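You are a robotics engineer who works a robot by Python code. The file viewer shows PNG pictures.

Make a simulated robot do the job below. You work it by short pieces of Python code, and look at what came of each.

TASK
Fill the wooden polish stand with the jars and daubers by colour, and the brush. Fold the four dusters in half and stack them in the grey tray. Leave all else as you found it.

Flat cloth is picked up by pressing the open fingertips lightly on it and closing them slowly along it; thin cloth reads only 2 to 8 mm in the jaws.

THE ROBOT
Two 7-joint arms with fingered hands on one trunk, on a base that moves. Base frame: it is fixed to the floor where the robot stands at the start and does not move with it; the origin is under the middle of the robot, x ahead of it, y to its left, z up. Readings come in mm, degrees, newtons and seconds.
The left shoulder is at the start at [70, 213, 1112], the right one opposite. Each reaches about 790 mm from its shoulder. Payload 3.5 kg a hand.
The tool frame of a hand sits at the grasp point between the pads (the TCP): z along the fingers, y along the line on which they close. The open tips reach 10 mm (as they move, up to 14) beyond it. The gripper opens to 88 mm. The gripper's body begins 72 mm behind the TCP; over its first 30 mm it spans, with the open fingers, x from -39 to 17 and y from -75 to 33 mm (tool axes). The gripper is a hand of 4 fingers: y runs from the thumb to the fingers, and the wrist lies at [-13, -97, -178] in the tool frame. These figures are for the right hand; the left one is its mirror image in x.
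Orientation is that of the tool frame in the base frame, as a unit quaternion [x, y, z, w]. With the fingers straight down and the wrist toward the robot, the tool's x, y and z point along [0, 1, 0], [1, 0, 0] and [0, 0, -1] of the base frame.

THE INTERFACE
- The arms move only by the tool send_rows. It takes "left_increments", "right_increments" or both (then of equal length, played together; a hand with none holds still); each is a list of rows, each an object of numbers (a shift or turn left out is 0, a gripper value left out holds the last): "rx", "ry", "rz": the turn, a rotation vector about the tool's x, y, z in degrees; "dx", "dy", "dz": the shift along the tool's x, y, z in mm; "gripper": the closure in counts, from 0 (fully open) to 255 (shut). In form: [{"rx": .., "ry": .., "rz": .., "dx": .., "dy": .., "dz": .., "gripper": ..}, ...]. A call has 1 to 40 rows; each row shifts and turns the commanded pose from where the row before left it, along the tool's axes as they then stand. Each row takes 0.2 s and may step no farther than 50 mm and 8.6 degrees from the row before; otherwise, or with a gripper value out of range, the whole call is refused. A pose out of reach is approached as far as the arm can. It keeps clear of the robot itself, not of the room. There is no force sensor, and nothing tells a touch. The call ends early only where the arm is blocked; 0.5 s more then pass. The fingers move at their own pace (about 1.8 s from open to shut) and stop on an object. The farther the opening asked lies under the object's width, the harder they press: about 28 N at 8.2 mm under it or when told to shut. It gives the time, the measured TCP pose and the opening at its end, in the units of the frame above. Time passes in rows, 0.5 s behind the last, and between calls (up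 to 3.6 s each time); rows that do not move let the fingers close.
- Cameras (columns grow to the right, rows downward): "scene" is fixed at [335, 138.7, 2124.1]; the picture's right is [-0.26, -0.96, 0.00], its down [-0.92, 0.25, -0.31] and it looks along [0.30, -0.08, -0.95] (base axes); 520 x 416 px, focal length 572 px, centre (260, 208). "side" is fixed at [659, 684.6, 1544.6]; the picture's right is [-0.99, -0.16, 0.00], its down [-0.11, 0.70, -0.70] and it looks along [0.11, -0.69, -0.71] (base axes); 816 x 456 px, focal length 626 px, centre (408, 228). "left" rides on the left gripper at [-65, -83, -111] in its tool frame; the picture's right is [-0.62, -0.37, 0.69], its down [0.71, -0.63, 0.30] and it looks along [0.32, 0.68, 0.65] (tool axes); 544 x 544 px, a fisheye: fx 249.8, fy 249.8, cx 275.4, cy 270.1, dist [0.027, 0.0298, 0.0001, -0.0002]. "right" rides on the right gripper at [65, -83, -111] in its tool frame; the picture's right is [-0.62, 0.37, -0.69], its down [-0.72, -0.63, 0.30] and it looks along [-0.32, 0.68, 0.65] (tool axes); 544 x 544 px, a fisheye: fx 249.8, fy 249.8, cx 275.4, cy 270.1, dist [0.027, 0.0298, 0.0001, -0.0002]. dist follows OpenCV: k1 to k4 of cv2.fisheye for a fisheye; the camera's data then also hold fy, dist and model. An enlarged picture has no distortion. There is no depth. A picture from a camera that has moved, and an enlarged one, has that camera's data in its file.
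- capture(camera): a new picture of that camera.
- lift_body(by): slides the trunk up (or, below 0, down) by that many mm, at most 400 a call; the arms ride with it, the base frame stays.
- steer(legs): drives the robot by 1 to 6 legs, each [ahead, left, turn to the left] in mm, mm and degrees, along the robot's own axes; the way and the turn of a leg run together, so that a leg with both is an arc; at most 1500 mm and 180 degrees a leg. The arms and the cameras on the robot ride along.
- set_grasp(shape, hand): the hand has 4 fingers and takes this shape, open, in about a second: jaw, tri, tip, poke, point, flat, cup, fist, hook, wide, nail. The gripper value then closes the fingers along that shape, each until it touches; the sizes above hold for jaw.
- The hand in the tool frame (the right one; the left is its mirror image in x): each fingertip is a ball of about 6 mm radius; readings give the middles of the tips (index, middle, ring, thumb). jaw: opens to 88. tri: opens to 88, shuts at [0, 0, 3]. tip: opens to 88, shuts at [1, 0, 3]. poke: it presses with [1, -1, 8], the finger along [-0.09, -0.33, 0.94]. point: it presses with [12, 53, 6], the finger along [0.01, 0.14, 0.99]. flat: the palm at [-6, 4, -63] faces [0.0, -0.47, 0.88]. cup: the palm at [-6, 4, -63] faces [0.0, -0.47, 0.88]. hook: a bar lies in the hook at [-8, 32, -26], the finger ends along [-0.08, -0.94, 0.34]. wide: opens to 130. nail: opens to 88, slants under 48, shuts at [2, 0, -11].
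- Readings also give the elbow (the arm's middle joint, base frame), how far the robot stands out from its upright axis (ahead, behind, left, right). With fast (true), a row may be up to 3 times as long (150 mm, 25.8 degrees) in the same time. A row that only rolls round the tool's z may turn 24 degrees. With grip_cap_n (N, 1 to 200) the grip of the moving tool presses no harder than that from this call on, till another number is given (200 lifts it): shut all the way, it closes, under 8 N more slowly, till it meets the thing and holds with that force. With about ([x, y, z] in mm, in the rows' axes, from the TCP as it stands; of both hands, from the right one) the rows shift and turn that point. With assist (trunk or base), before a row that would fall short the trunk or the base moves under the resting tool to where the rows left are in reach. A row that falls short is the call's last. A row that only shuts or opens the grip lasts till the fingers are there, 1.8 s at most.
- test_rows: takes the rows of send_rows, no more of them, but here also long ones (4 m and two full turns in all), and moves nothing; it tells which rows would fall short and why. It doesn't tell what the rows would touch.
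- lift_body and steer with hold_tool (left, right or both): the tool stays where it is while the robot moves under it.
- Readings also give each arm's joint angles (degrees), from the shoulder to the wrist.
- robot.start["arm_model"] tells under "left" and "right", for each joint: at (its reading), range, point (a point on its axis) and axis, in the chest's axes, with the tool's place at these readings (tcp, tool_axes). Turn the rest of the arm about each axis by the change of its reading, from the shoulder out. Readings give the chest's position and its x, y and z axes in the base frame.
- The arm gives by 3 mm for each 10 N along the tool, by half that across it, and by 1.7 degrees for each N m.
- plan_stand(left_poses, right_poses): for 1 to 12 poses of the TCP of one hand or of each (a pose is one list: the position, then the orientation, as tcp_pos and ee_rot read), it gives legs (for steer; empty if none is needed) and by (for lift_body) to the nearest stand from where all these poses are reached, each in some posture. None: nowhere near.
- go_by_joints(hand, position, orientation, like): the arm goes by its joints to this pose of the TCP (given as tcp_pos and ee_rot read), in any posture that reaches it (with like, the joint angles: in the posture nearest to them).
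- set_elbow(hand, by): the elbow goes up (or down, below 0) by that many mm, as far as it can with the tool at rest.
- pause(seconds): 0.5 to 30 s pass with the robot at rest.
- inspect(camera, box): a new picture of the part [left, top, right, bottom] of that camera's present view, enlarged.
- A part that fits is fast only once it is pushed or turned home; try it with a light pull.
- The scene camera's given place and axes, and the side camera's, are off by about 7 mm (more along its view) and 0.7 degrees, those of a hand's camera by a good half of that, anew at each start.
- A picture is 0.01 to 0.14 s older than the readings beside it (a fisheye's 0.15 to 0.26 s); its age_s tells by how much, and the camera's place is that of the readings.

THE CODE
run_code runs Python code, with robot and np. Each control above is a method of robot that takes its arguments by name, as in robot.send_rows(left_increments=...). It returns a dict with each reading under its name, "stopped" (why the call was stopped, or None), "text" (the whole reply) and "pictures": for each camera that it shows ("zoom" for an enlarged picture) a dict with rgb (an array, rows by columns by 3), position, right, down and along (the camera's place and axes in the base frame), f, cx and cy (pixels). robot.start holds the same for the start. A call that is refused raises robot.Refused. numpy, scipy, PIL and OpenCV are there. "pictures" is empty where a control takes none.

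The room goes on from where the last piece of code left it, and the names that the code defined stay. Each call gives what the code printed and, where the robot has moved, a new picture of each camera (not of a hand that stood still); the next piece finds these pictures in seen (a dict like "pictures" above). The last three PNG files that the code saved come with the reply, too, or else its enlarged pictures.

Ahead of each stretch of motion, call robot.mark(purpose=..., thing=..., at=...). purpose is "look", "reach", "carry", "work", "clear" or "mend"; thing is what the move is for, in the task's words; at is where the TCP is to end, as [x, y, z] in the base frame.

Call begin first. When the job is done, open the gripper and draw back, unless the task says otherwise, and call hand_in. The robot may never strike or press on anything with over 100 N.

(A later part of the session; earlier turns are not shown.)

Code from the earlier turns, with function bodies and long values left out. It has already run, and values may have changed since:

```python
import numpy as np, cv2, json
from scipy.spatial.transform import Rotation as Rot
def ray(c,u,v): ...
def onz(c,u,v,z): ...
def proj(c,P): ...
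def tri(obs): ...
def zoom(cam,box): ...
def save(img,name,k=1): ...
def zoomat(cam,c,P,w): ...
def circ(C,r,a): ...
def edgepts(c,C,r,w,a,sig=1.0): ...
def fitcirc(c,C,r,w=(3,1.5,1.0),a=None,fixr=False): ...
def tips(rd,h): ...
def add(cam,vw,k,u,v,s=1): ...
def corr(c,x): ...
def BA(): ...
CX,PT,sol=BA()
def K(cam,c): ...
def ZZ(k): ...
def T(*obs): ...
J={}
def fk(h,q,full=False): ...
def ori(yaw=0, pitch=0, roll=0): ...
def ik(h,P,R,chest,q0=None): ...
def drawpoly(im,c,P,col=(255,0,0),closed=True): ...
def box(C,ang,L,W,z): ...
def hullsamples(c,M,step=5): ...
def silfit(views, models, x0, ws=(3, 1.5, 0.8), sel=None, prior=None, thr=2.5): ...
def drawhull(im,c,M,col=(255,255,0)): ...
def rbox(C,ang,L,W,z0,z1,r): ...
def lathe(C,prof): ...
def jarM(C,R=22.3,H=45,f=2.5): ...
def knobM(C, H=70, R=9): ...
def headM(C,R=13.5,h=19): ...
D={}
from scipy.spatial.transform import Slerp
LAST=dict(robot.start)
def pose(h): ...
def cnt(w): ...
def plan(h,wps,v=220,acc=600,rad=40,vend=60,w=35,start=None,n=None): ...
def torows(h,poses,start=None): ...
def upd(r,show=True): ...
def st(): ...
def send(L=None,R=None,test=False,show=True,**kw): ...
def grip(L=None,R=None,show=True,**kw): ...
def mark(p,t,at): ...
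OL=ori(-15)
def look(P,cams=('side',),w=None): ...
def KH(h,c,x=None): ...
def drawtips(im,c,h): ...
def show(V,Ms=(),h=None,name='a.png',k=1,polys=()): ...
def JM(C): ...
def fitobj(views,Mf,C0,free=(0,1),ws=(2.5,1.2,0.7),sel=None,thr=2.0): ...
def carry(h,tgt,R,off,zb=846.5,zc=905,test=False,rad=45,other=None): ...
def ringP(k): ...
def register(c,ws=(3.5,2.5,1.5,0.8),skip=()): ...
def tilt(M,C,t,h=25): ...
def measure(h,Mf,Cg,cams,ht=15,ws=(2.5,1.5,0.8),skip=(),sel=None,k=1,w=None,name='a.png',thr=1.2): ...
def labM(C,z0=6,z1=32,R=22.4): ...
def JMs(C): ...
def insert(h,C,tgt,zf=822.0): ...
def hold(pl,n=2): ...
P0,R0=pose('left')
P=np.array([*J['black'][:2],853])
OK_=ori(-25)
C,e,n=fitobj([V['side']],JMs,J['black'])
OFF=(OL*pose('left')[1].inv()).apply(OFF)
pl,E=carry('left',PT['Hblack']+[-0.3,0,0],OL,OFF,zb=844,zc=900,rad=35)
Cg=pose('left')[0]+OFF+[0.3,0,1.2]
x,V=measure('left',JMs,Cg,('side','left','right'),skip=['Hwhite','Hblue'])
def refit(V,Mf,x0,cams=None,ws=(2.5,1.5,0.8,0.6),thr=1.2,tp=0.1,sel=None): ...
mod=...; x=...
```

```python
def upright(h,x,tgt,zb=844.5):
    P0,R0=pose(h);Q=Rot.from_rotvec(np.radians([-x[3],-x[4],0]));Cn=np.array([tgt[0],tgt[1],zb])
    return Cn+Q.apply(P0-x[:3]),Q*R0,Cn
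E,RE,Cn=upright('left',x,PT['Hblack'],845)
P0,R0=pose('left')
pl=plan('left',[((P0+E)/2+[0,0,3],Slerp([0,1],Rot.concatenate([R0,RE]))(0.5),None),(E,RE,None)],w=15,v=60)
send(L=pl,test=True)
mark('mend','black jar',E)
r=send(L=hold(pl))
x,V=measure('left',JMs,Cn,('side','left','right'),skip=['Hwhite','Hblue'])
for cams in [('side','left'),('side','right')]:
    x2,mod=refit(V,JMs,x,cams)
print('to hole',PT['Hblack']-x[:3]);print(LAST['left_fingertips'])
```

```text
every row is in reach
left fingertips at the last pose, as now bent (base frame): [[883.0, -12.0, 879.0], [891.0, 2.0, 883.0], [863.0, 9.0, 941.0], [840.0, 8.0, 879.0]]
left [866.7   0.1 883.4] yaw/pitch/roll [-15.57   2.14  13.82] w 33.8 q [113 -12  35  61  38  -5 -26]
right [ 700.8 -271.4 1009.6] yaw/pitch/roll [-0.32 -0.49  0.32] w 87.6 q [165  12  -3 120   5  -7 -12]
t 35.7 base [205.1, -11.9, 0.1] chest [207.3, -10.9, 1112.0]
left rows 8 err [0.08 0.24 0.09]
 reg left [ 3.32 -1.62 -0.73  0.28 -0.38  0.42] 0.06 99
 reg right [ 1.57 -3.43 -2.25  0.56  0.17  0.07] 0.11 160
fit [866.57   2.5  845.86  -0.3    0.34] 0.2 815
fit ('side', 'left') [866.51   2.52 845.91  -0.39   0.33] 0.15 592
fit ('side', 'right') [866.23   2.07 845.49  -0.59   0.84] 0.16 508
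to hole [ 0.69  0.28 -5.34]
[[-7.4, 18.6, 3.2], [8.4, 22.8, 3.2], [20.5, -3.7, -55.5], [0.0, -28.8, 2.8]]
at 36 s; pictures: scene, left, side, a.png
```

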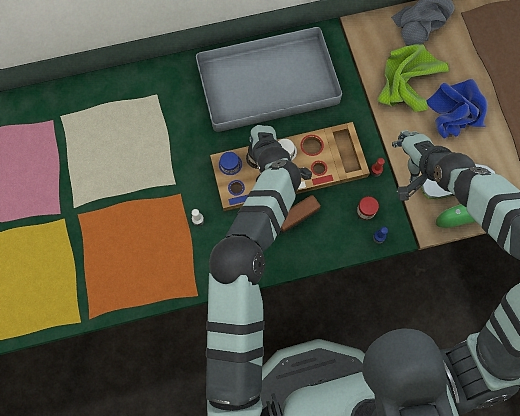

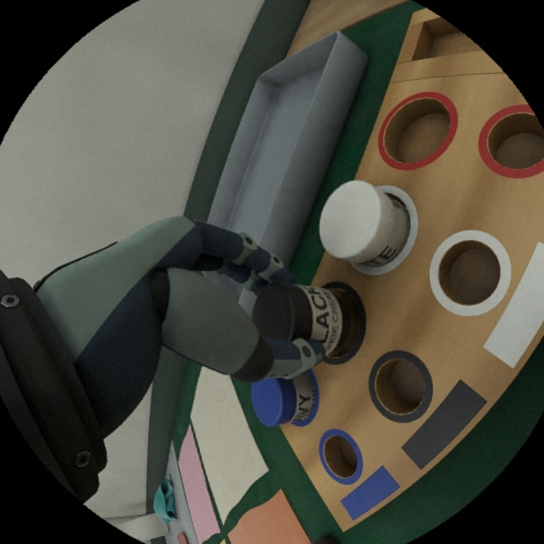

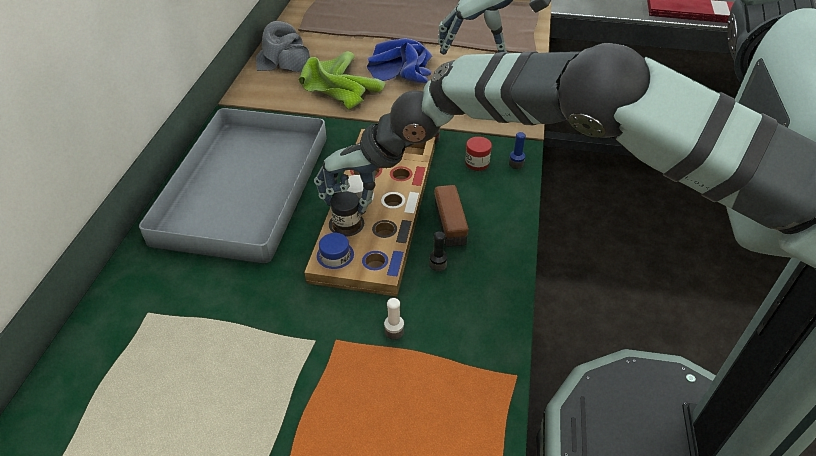

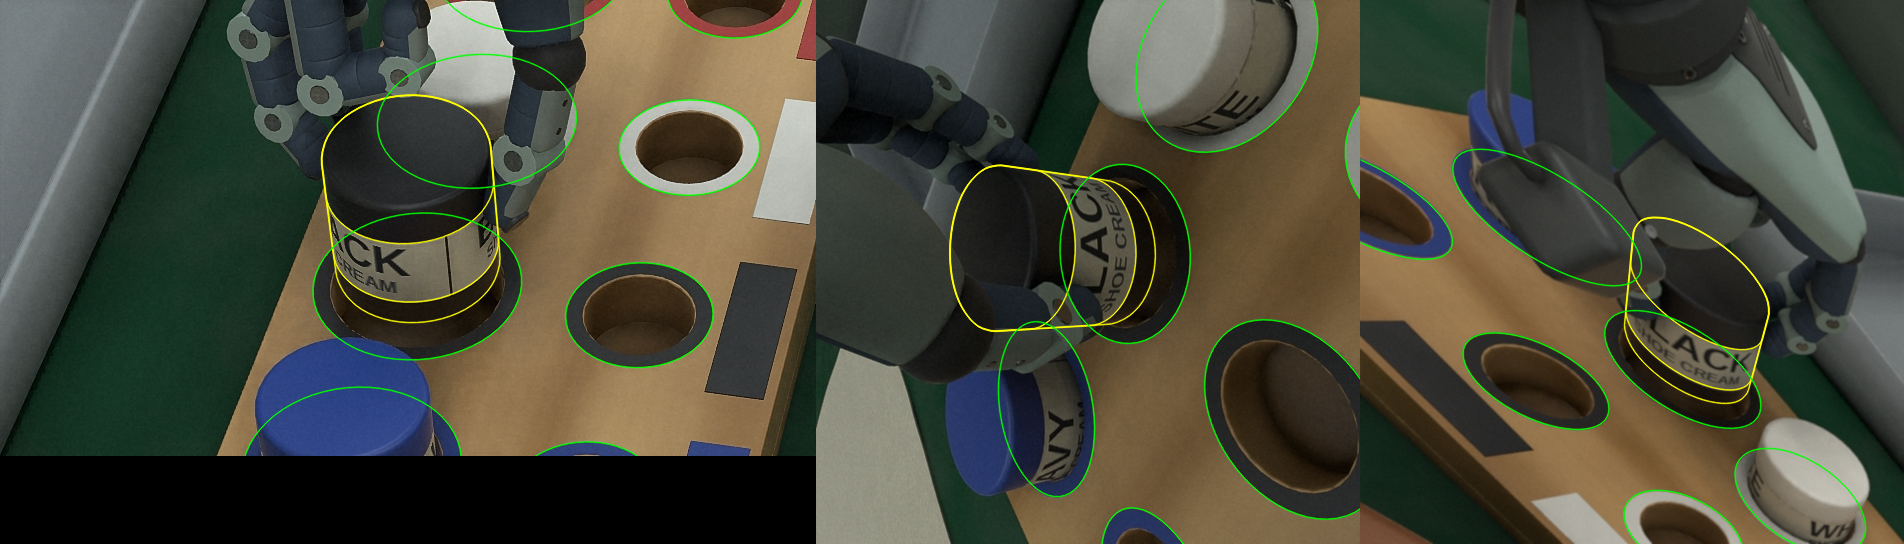

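```python
mark('carry','black jar',pose('left')[0]-[0,0,23.5])
r=insert('left',x[:3],PT['Hblack']+[-0.3,0,0])
V=look(PT['Hblack']+[0,0,15],('side','right'),w={'right':100})
show(V,[JM([*PT['Hblack'][:2],821.8])],polys=[ringP('Hblack'),ringP('hblack')])
```

```text
left [867.3   0.4 859.7] yaw/pitch/roll [-15.59   2.3   13.84] w 34.1 q [110 -12  34  60  36  -3 -25]
right [ 700.7 -271.6 1009.6] yaw/pitch/roll [-0.32 -0.49  0.32] w 87.6 q [165  12  -3 120   5  -6 -12]
t 37.8 base [205.2, -11.9, 0.1] chest [207.0, -11.1, 1112.0]
left rows 6 err [0.21 0.02 0.16]
at 38 s; pictures: scene, left, side, a.png
```

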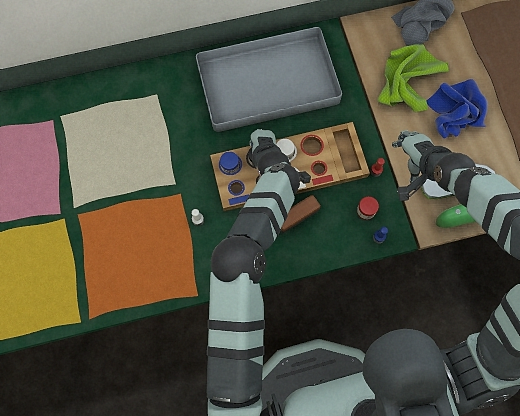

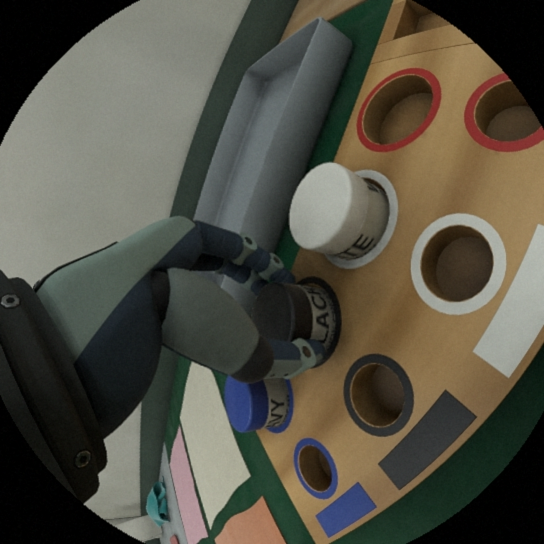

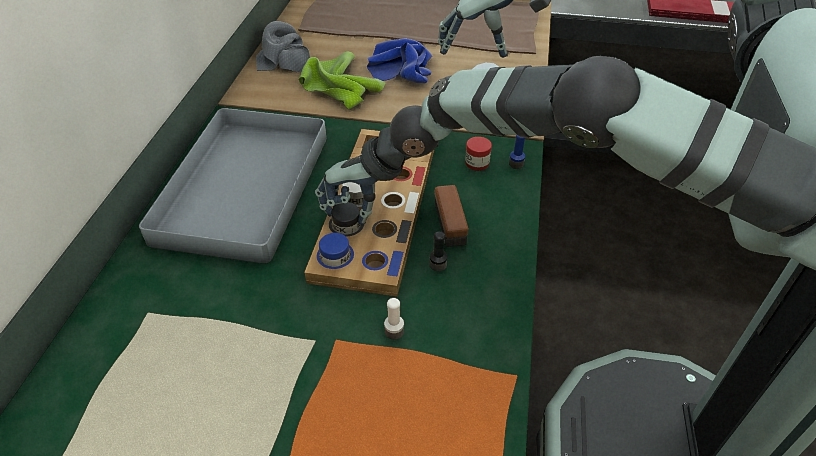

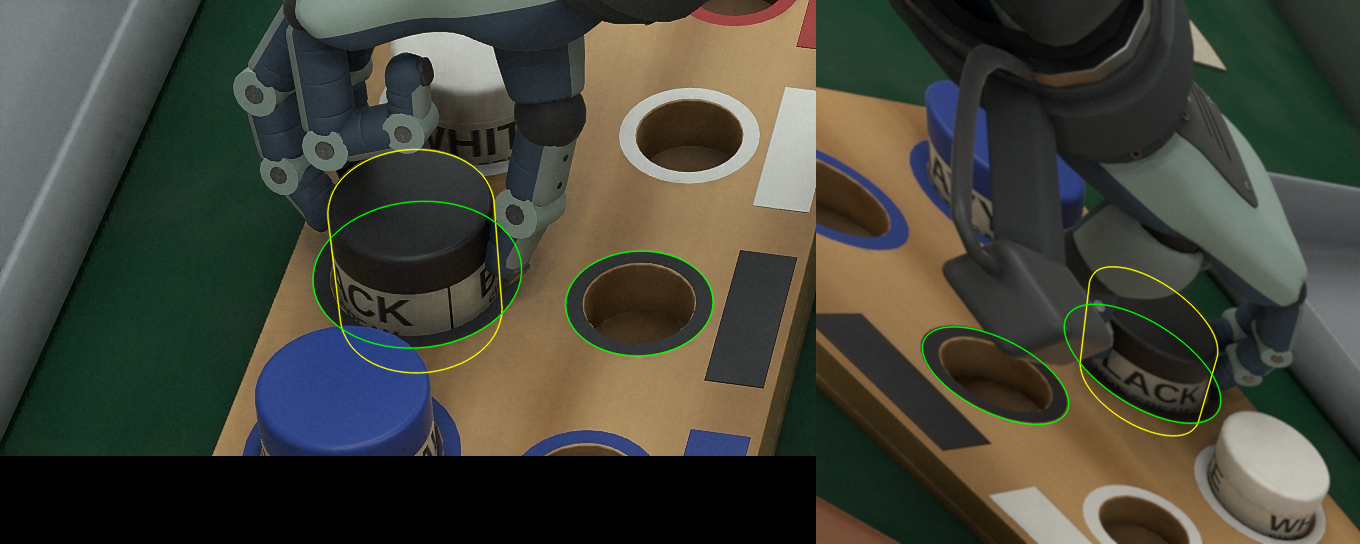

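```python
P0,R0=pose('left');P=np.array([*D['white'][:2],873])
mark('clear','black jar',P0+[0,0,60])
r=grip(L=60,show=False)
pl=plan('left',[(P0+[0,0,45],R0,60),(P0+[-20,30,75],OL,54),(P+[0,0,55],OL,38),(P,OL,38)],rad=30)
send(L=pl,test=True)
mark('reach','white dauber',P)
r=send(L=hold(pl,1))
def DMs(C): return [knobM(C,70.8),headM(C,13.4,22.2)]
V=look(P-[0,0,15],('side','left'));show(V,DMs(D['white']),'left');print(LAST['left_fingertips'])
```

```text
every row is in reach
left fingertips at the last pose, as now bent (base frame): [[792.0, 163.0, 870.0], [796.0, 178.0, 871.0], [758.0, 201.0, 921.0], [723.0, 189.0, 870.0]]
left [759.  179.5 874.1] yaw/pitch/roll [-15.21  -0.     0.  ] w 37.4 q [127  33  32 106  24   9 -38]
right [ 700.7 -270.5 1009.9] yaw/pitch/roll [-0.32 -0.49  0.32] w 87.6 q [165  12  -3 120   5  -7 -12]
t 42.5 base [205.1, -11.9, 0.1] chest [206.7, -9.6, 1111.4]
left rows 12 err [-0.02 -0.06  1.1 ]
[[-7.2, 24.9, 3.0], [7.5, 25.3, 3.5], [21.7, -6.1, -46.4], [0.1, -26.3, 2.2]]
at 43 s; pictures: scene, left, side, a.png
```

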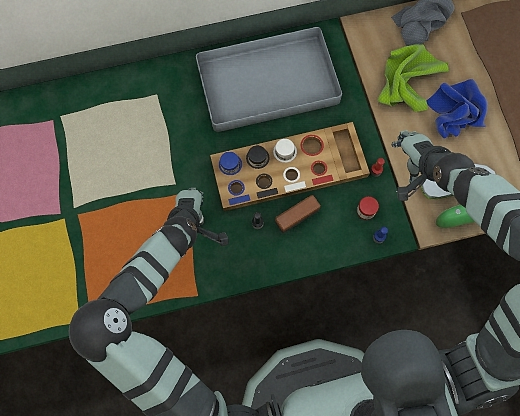

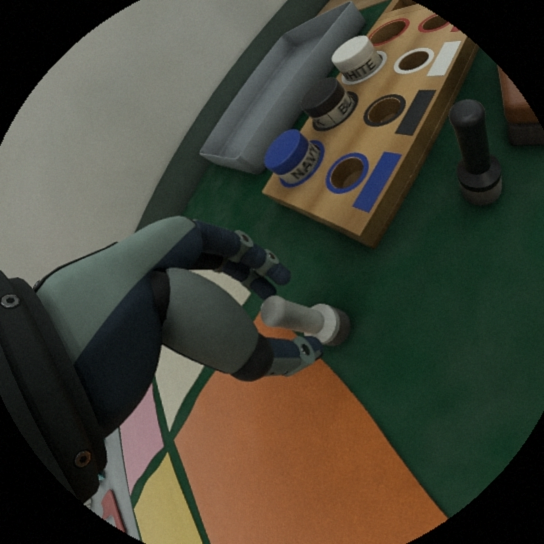

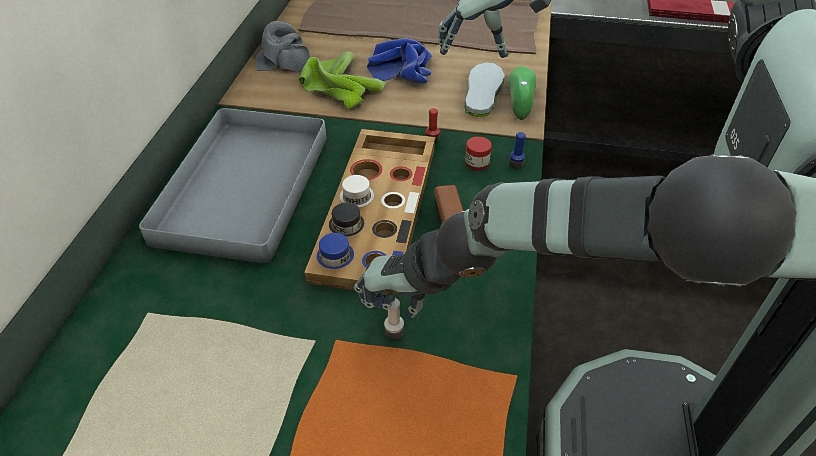

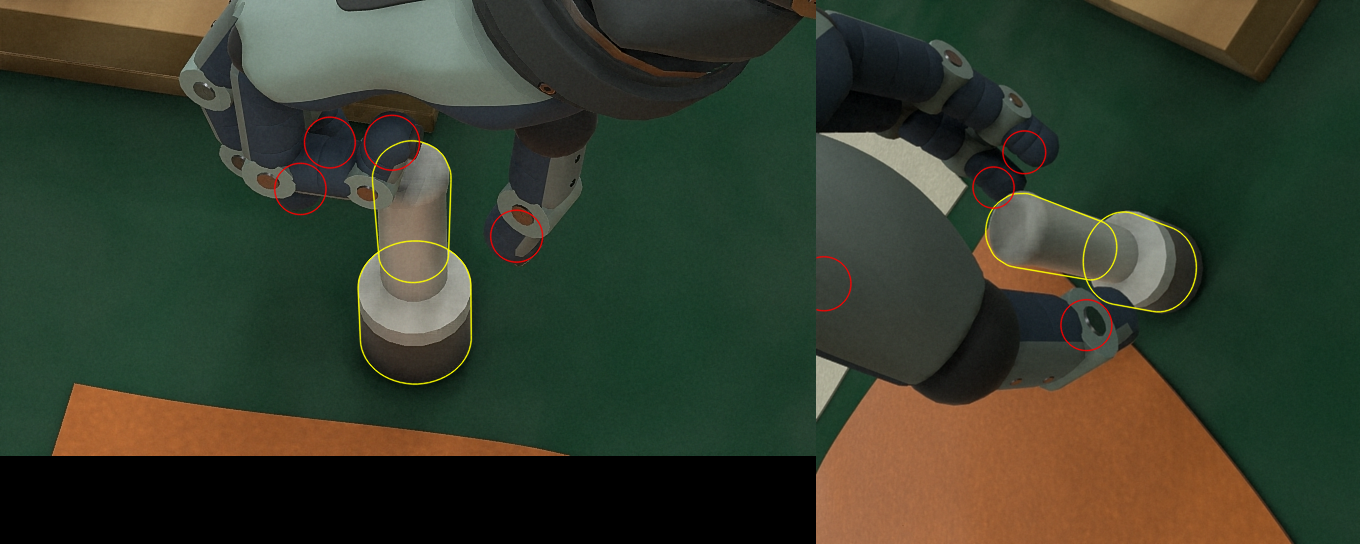

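```python
P0,R0=pose('left');HO={'left':np.array([2.6,-2.0,0])}
P1=P0+R0.apply(HO['left'])
r=send(L=[(P1,R0,cnt(28))],grip_cap_n=8,show=False)
r=grip(L=0,grip_cap_n=8);print(LAST['left_fingertips'])
V=look(P-[0,0,15],('side','left'))
x,mod=refit(V,DMs,D['white'],('side',),sel=None,tp=0.5)
C,e,n=fitobj([V['side']],lambda C:DMs(C)[1:],D['white']);OFF=C-pose('left')[0];print(C,e,n,C-D['white'],OFF)
show(V,DMs(C),'left')
```

```text
left [757.6 182.2 873.9] yaw/pitch/roll [-15.11  -0.     0.  ] w 10.9 q [127  33  31 107  24   9 -38]
right [ 700.7 -270.6 1009.8] yaw/pitch/roll [-0.32 -0.49  0.32] w 87.6 q [165  12  -3 120   5  -7 -12]
t 44.6 base [205.1, -11.9, 0.1] chest [206.8, -9.7, 1111.4]
[[-7.2, 8.3, 2.3], [7.1, 9.7, 2.5], [20.9, -6.1, -48.9], [-0.8, -13.7, 2.3]]
fit ('side',) [758.87 176.23 812.28  -1.09  -0.01] 0.1 136
[758.48 178.52 815.3 ] 0.09 76 [-0.54 -1.04  0.  ] [  0.88  -3.68 -58.6 ]
at 45 s; pictures: scene, left, side, a.png
```

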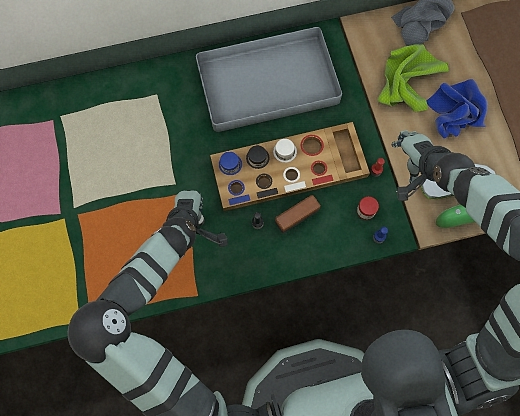

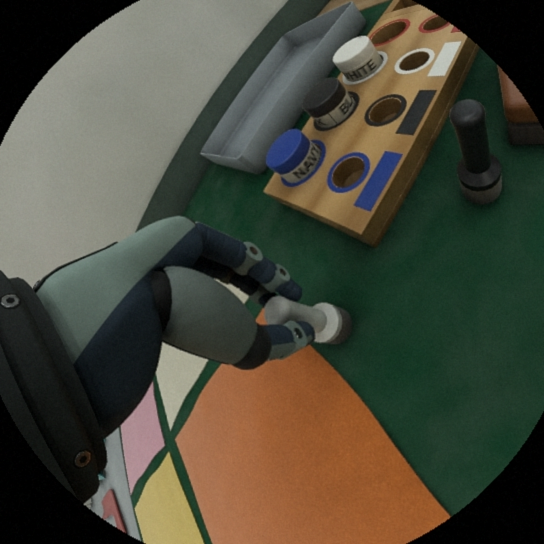

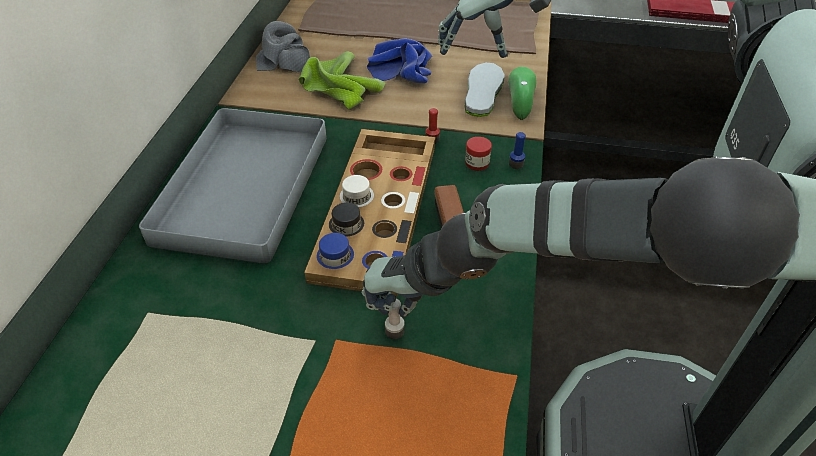

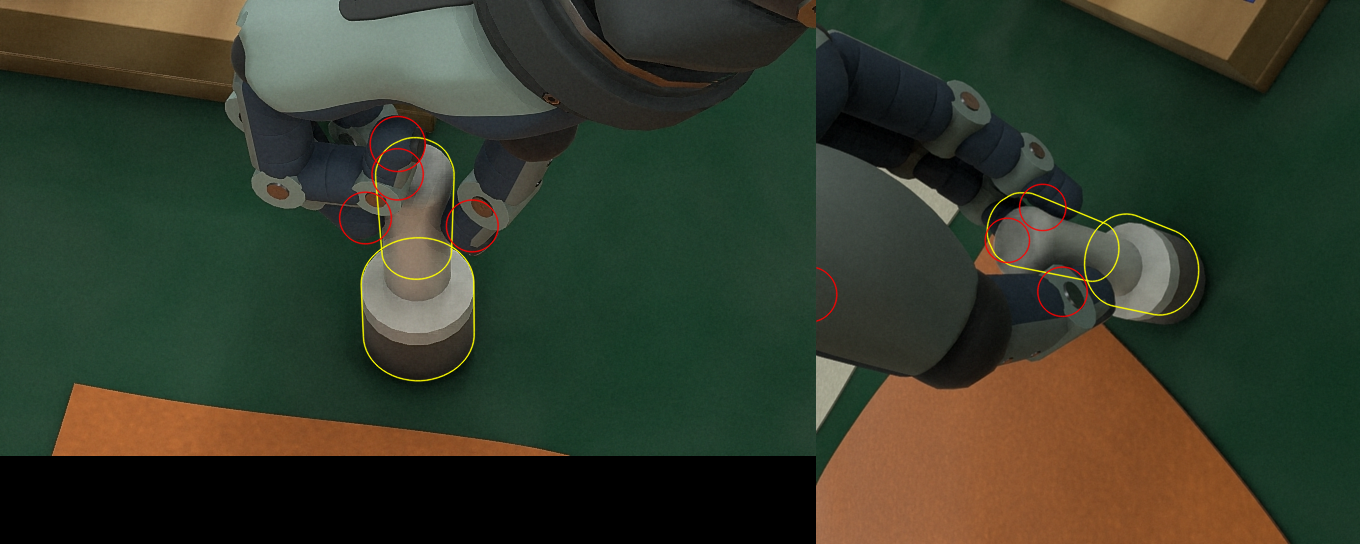

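```python
pl,E=carry('left',PT['hwhite'],OL,OFF,zb=844.5,zc=872,rad=25)
mark('carry','white dauber',E-[0,0,22])
r=send(L=hold(pl))
def DMs(C): return [knobM(C,70.8),headM(C,13.4,22.2),lathe(C,[(13.5,15.5),(13.5,22.2),(8.2,27.7)])]
Cg=pose('left')[0]+OFF+[0.3,0,1]
x,V=measure('left',DMs,Cg,('side','left','right'),skip=['Hwhite','Hblue','Hblack'],ht=20)
for cams in [('side','left'),('side','right'),None]:
    x,mod=refit(V,DMs,x,cams)
print('to hole',PT['hwhite']-x[:3]);print(LAST['left_fingertips']);show(V,mod(x),polys=[ringP('hwhite')])
```

```text
left [803.3 -59.6 903.4] yaw/pitch/roll [-15.11   0.07   0.09] w 10.4 q [119  -7  46  76  37  -3 -15]
right [ 700.7 -271.7 1009.7] yaw/pitch/roll [-0.32 -0.49  0.32] w 87.6 q [165  12  -3 120   5  -7 -12]
t 47.8 base [205.1, -11.9, 0.1] chest [206.9, -11.1, 1111.9]
left rows 12 err [0.72 0.57 0.3 ]
 reg left [ 3.46 -2.12 -1.21  0.09 -0.08  0.06] 0.07 256
 reg right [ 0.37 -0.03 -1.94  0.08 -0.15  0.04] 0.12 206
fit [804.45 -63.94 845.29  -0.26  -0.34] 0.22 431
fit ('side', 'left') [804.42 -63.99 844.88  -0.4   -0.04] 0.18 269
fit ('side', 'right') [804.42 -63.88 845.    -0.46  -0.17] 0.19 282
fit None [804.45 -63.95 845.23  -0.29  -0.31] 0.17 394
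to hole [-0.99  0.1  -4.68]
[[-7.8, 9.5, 3.0], [8.4, 10.2, 2.5], [21.5, -4.4, -55.4], [-0.4, -12.9, 2.0]]
at 48 s; pictures: scene, left, side, a.png
```

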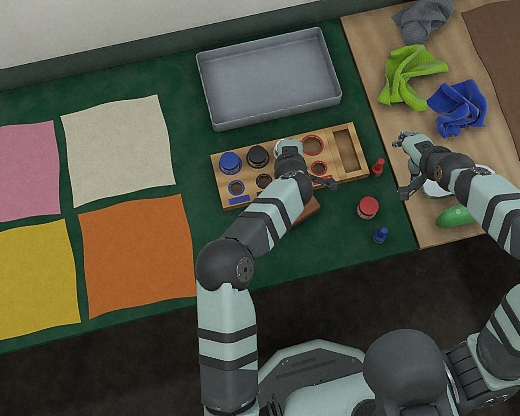

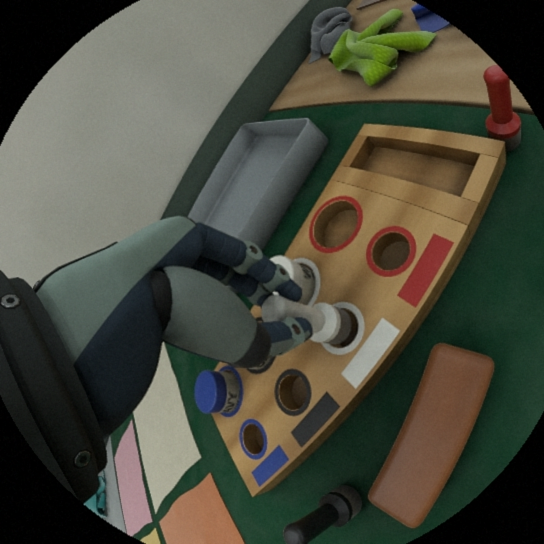

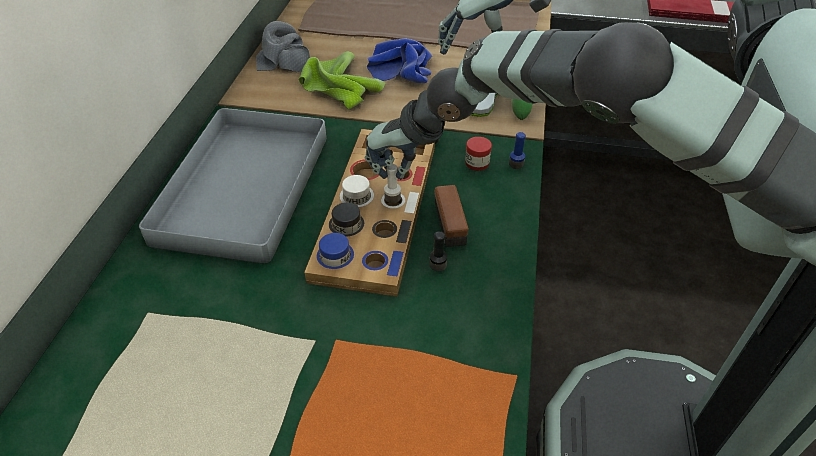

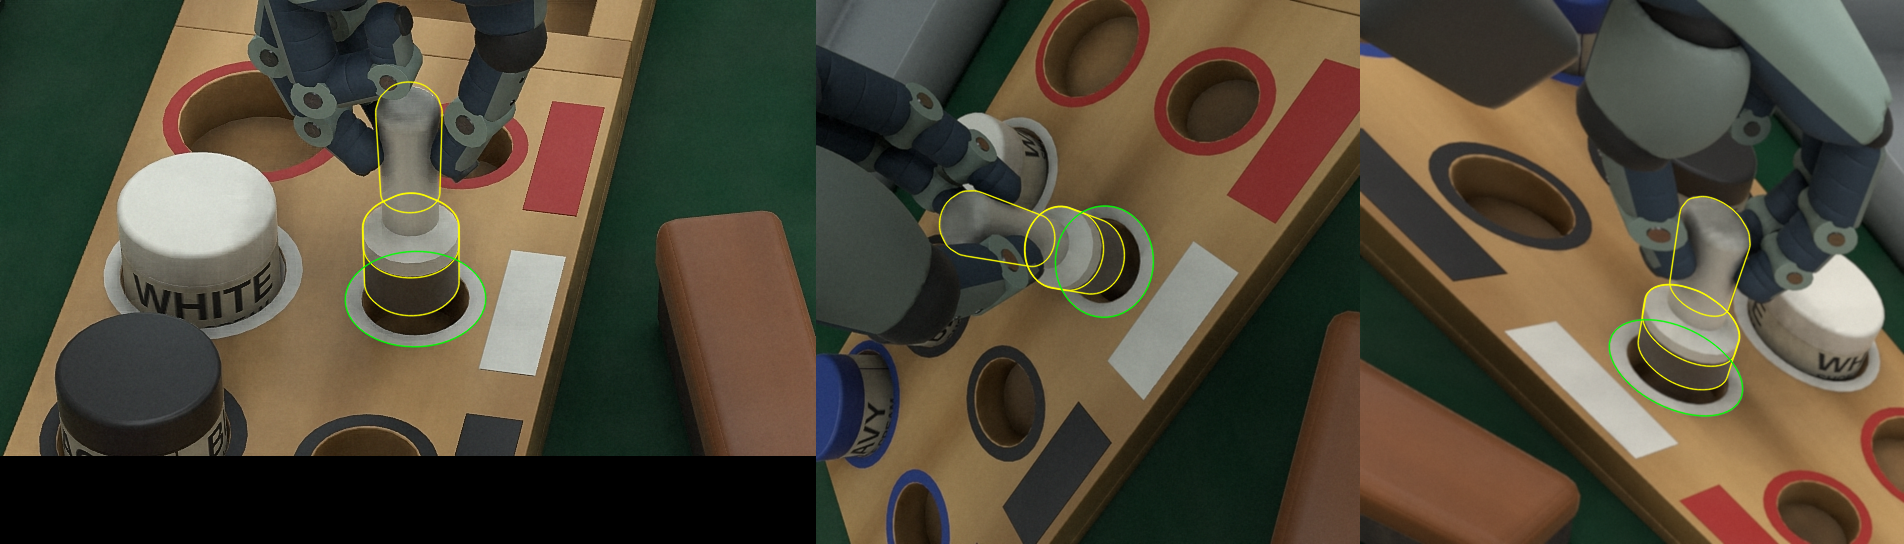

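```python
r=insert('left',x[:3],PT['hwhite']+[-0.2,0,0])
V=look(PT['hwhite']+[0,0,20],('side','right'),w={'right':100})
show(V,DMs([*PT['hwhite'][:2],821.8])[:2],polys=[ringP('hwhite'),ringP('hblack')])
```

```text
left [801.2 -60.4 881.5] yaw/pitch/roll [-15.11   0.23   0.11] w 9.1 q [116  -7  45  76  36   0 -15]
right [ 700.1 -271.8 1010. ] yaw/pitch/roll [-0.32 -0.49  0.32] w 87.6 q [165  12  -3 120   5  -7 -12]
t 49.4 base [205.2, -11.9, 0.1] chest [206.1, -11.1, 1112.0]
left rows 6 err [-0.91 -0.9   1.33]
at 49 s; pictures: scene, left, side, a.png
```

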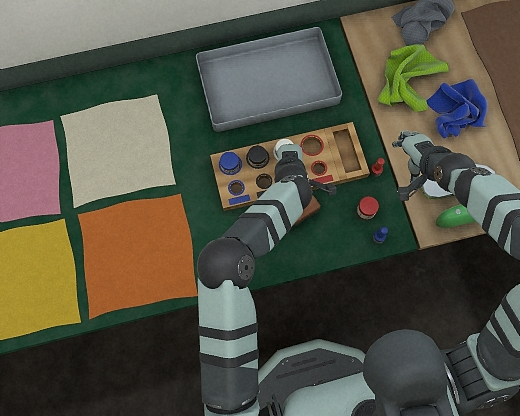

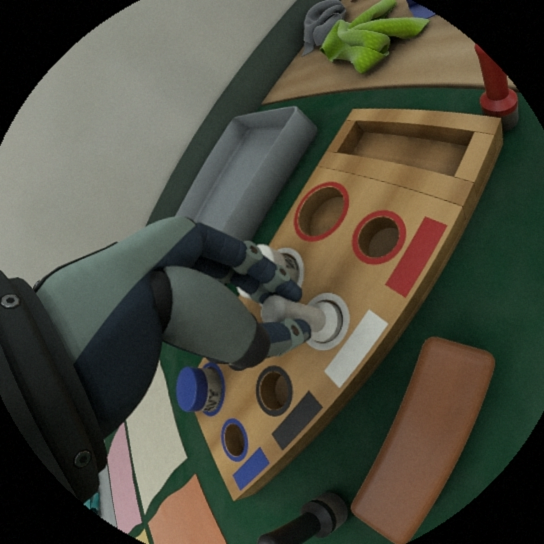

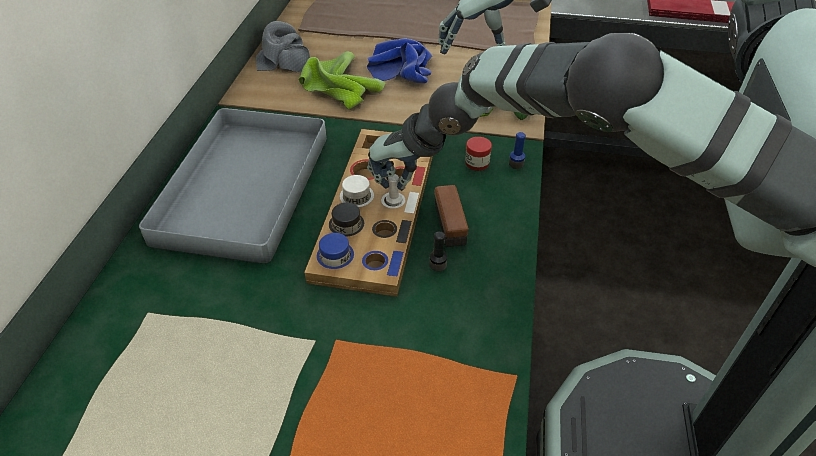

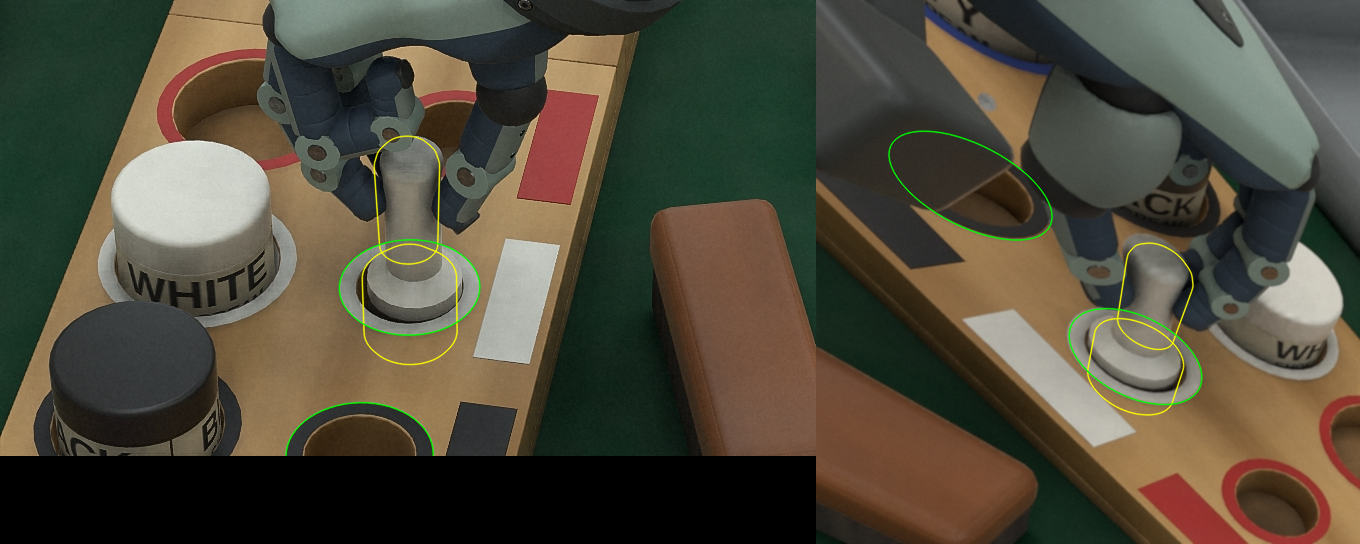

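```python
P0,R0=pose('left');P=np.array([*D['black'][:2],873])+OL.apply([2.0,-1.5,0])
mark('clear','white dauber',P0+[0,0,45])
r=grip(L=36,show=False)
pl=plan('left',[(P0+[0,0,45],OL,36),(P+[0,0,52],OL,36),(P,OL,36)],rad=22)
mark('reach','black dauber',P)
r=send(L=hold(pl,1))
V=look(P-[0,0,15],('side','left'));show(V,DMs(D['black'])[:2],'left',name='b.png')
r=grip(L=0,grip_cap_n=8);print(LAST['left_fingertips'])
V=look(P-[0,0,15],('side','left'))
C,e,n=fitobj([V['side']],lambda C:DMs(C)[1:],D['black'],thr=1);OFF=C-pose('left')[0];print(C,e,n,C-D['black'],OFF)
show(V,DMs(C)[:2],'left')
```

```text
left [713.5  47.8 872.7] yaw/pitch/roll [-14.54  -0.18   0.14] w 36.4 q [126  13  42 112  35  17 -12]
right [ 700.9 -271.1 1009.7] yaw/pitch/roll [-0.32 -0.49  0.32] w 87.6 q [165  12  -3 120   5  -7 -12]
t 53.3 base [205.1, -11.9, 0.1] chest [206.5, -10.5, 1110.9]
left rows 9 err [ 0.42 -0.09 -0.3 ]
left [713.5  47.5 872.8] yaw/pitch/roll [-14.54  -0.18   0.14] w 9.1 q [126  13  42 112  35  17 -12]
right [ 700.6 -271.1 1009.8] yaw/pitch/roll [-0.32 -0.49  0.32] w 87.6 q [165  12  -3 120   5  -7 -12]
t 55.7 base [205.1, -11.9, 0.1] chest [206.2, -10.5, 1110.9]
[[-6.7, 8.1, 3.0], [7.2, 10.1, 4.5], [21.2, -5.4, -52.2], [-0.9, -13.2, 2.9]]
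[713.17  43.7  815.3 ] 0.23 124 [-0.83 -1.87  0.  ] [ -0.33  -3.8  -57.5 ]
at 56 s; pictures: scene, left, side, b.png, a.png
```

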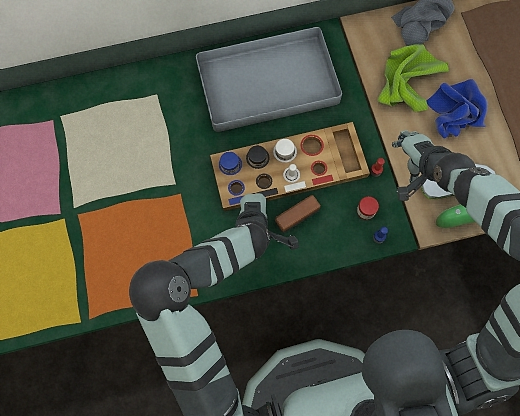

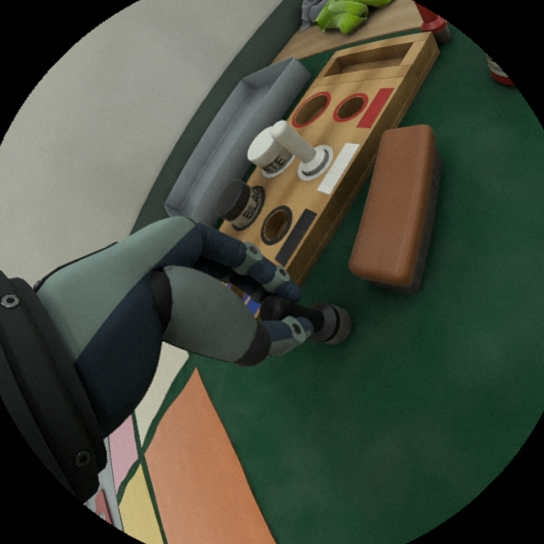

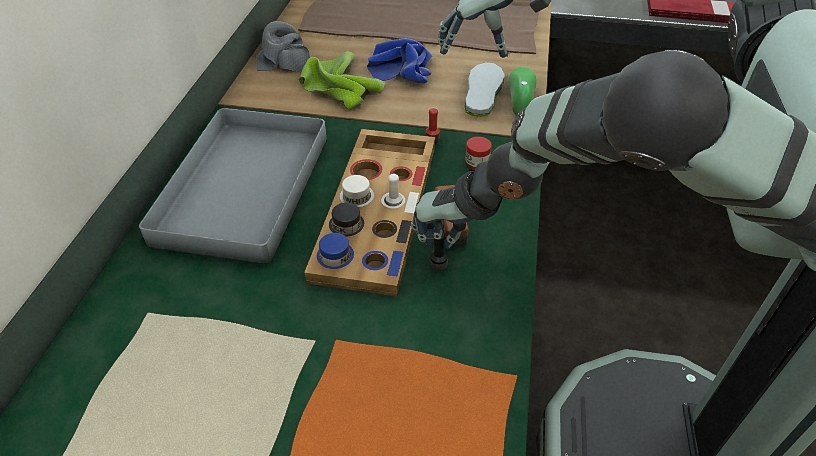

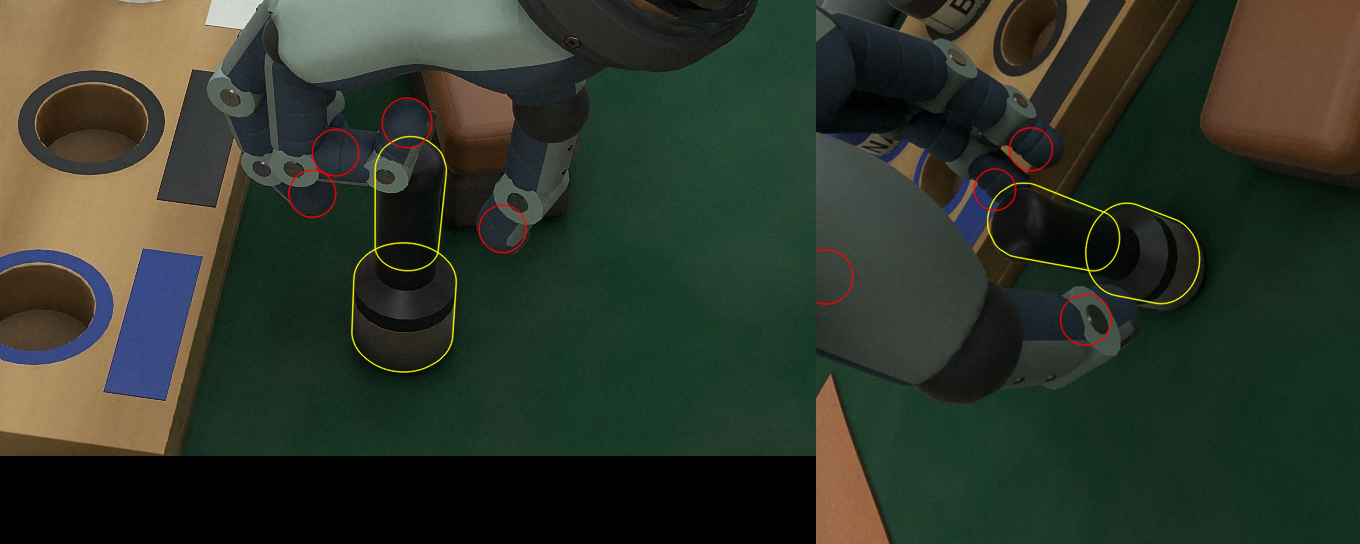

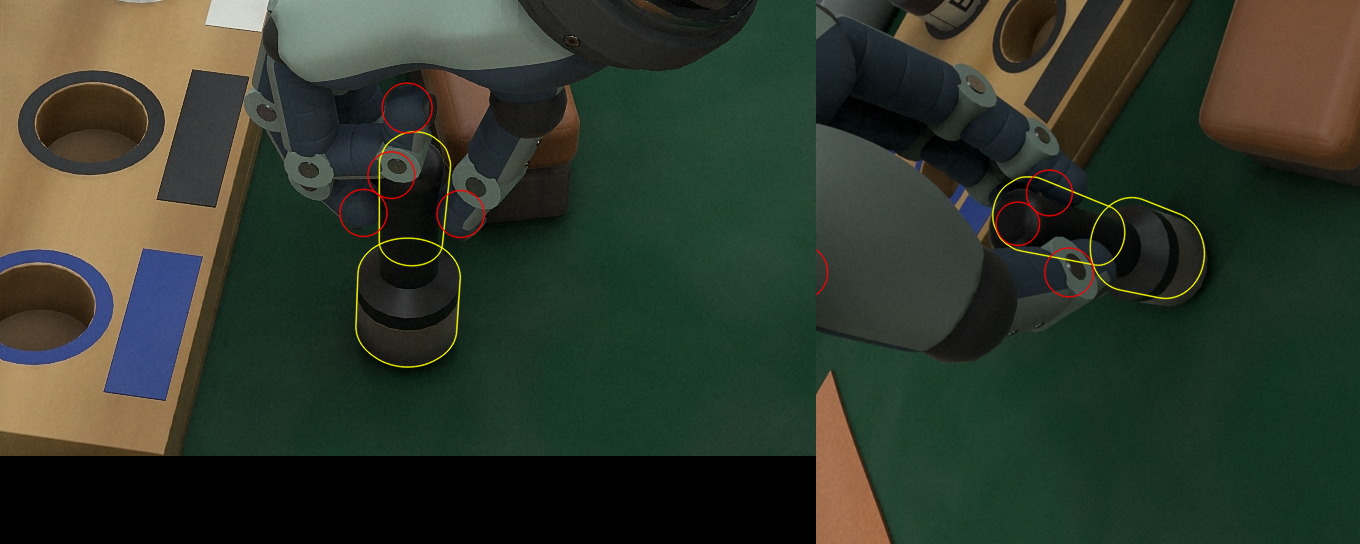

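```python
pl,E=carry('left',PT['hblack']+[-0.5,0,0],OL,OFF,zb=844.5,zc=866,rad=22)
mark('carry','black dauber',E-[0,0,22])
r=send(L=hold(pl))
Cg=pose('left')[0]+OFF+[0.3,-0.3,0.5]
x,V=measure('left',DMs,Cg,('side','left','right'),skip=['Hwhite','Hblue','Hblack'],ht=20)
for cams in [('side','left'),('side','right'),None]:
    x,mod=refit(V,DMs,x,cams)
print('to hole',PT['hblack']-x[:3]);print(LAST['left_fingertips']);show(V,mod(x),polys=[ringP('hblack'),ringP('hblue')])
```

```text
left [804.1   7.3 902.3] yaw/pitch/roll [-15.11   0.16   0.02] w 8.3 q [121   4  44  85  34   1 -20]
right [ 700.5 -271.3 1009.8] yaw/pitch/roll [-0.32 -0.49  0.32] w 87.6 q [165  12  -3 120   5  -6 -12]
t 57.7 base [205.1, -11.9, 0.1] chest [206.8, -11.0, 1112.3]
left rows 9 err [-0.85 -0.83  0.3 ]
 reg left [ 8.74  0.46  1.32 -0.02  1.62  0.02] 0.1 152
 reg right [ 3.45  1.1  -0.57 -0.53 -0.13  0.77] 0.17 65
fit [804.05   4.79 846.28   0.23   1.42] 0.28 353
fit ('side', 'left') [804.2    4.44 846.52  -1.47   0.84] 0.22 286
fit ('side', 'right') [804.12   4.26 846.08  -1.86   1.  ] 0.25 225
fit None [804.23   4.39 846.44  -1.56   0.75] 0.22 346
to hole [ 0.89 -0.06 -5.88]
[[-6.7, 8.1, 3.0], [7.8, 10.2, 4.4], [21.4, -3.7, -54.9], [-0.9, -13.2, 2.9]]
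at 58 s; pictures: scene, left, side, a.png
```

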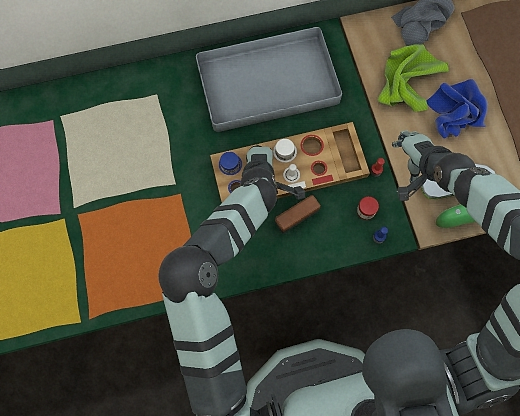

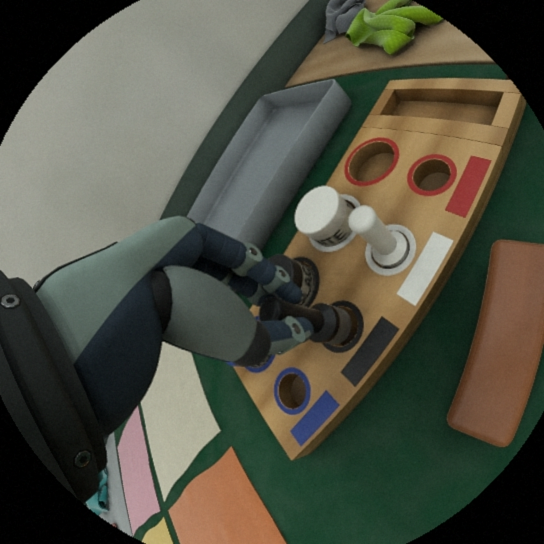

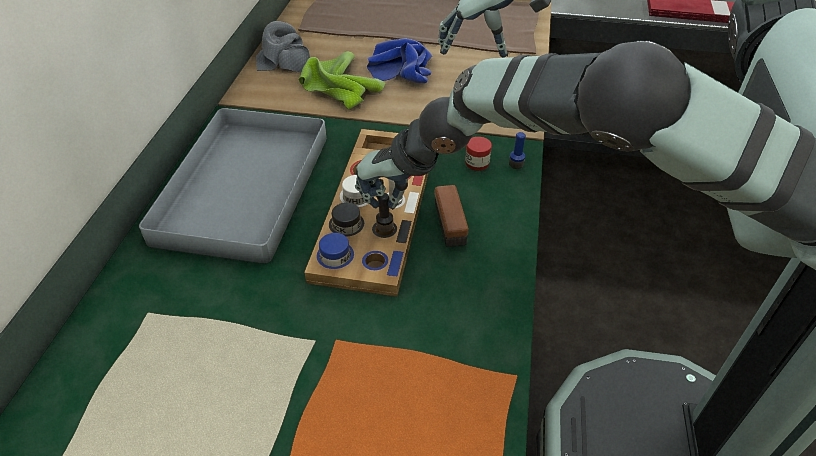

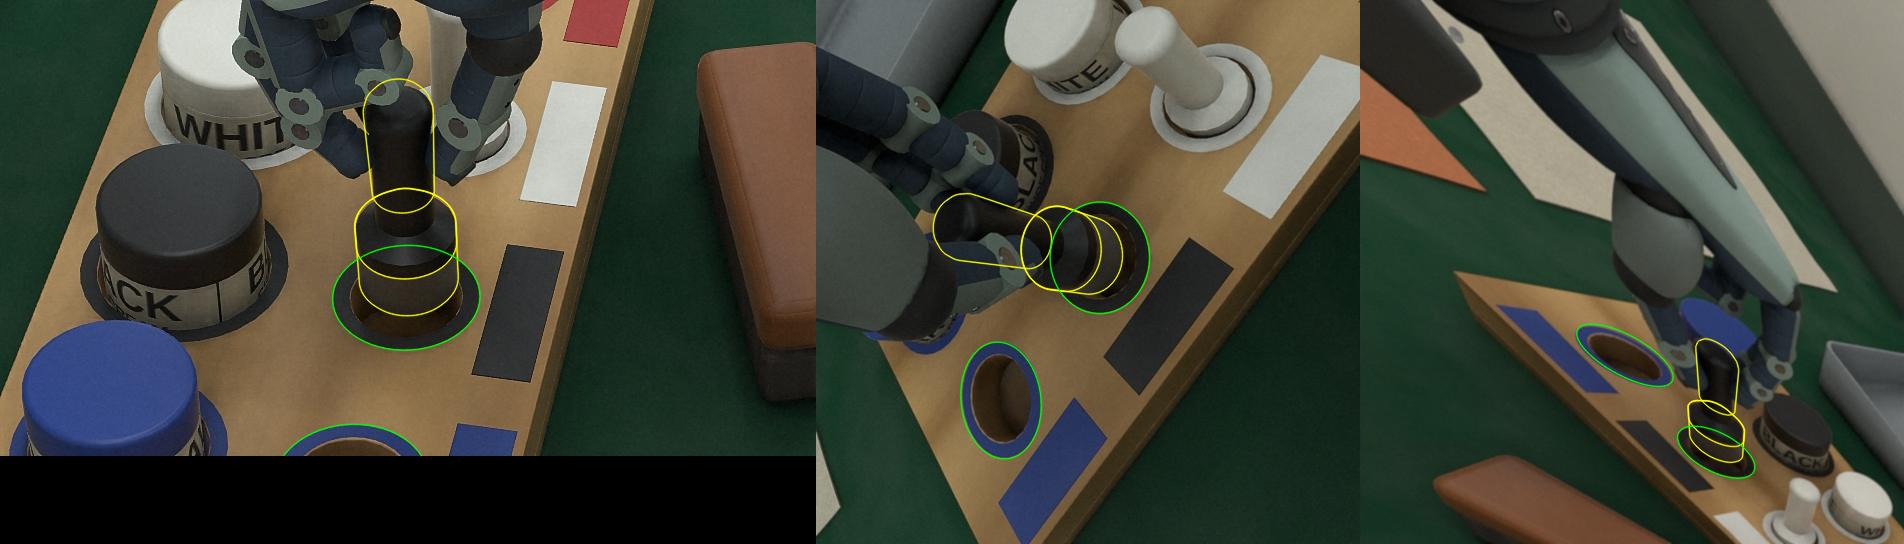

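```python
r=insert('left',x[:3],PT['hblack']+[-0.2,-0.2,0],zf=822.8)
V=look(PT['hblack']+[0,0,20],('side','right'),w={'right':100})
show(V,DMs([*PT['hblack'][:2],821.8])[:2],polys=[ringP('hblue'),ringP('hblack')])
```

```text
left [805.1   6.3 879.6] yaw/pitch/roll [-15.11   0.16   0.02] w 9.6 q [118   3  42  84  32   3 -20]
right [ 700.2 -271.4 1009.9] yaw/pitch/roll [-0.32 -0.49  0.32] w 87.6 q [164  12  -3 120   5  -6 -12]
t 59.4 base [205.1, -11.9, 0.1] chest [206.3, -11.2, 1112.3]
left rows 6 err [ 0.31 -0.74  0.94]
at 59 s; pictures: scene, left, side, a.png
```

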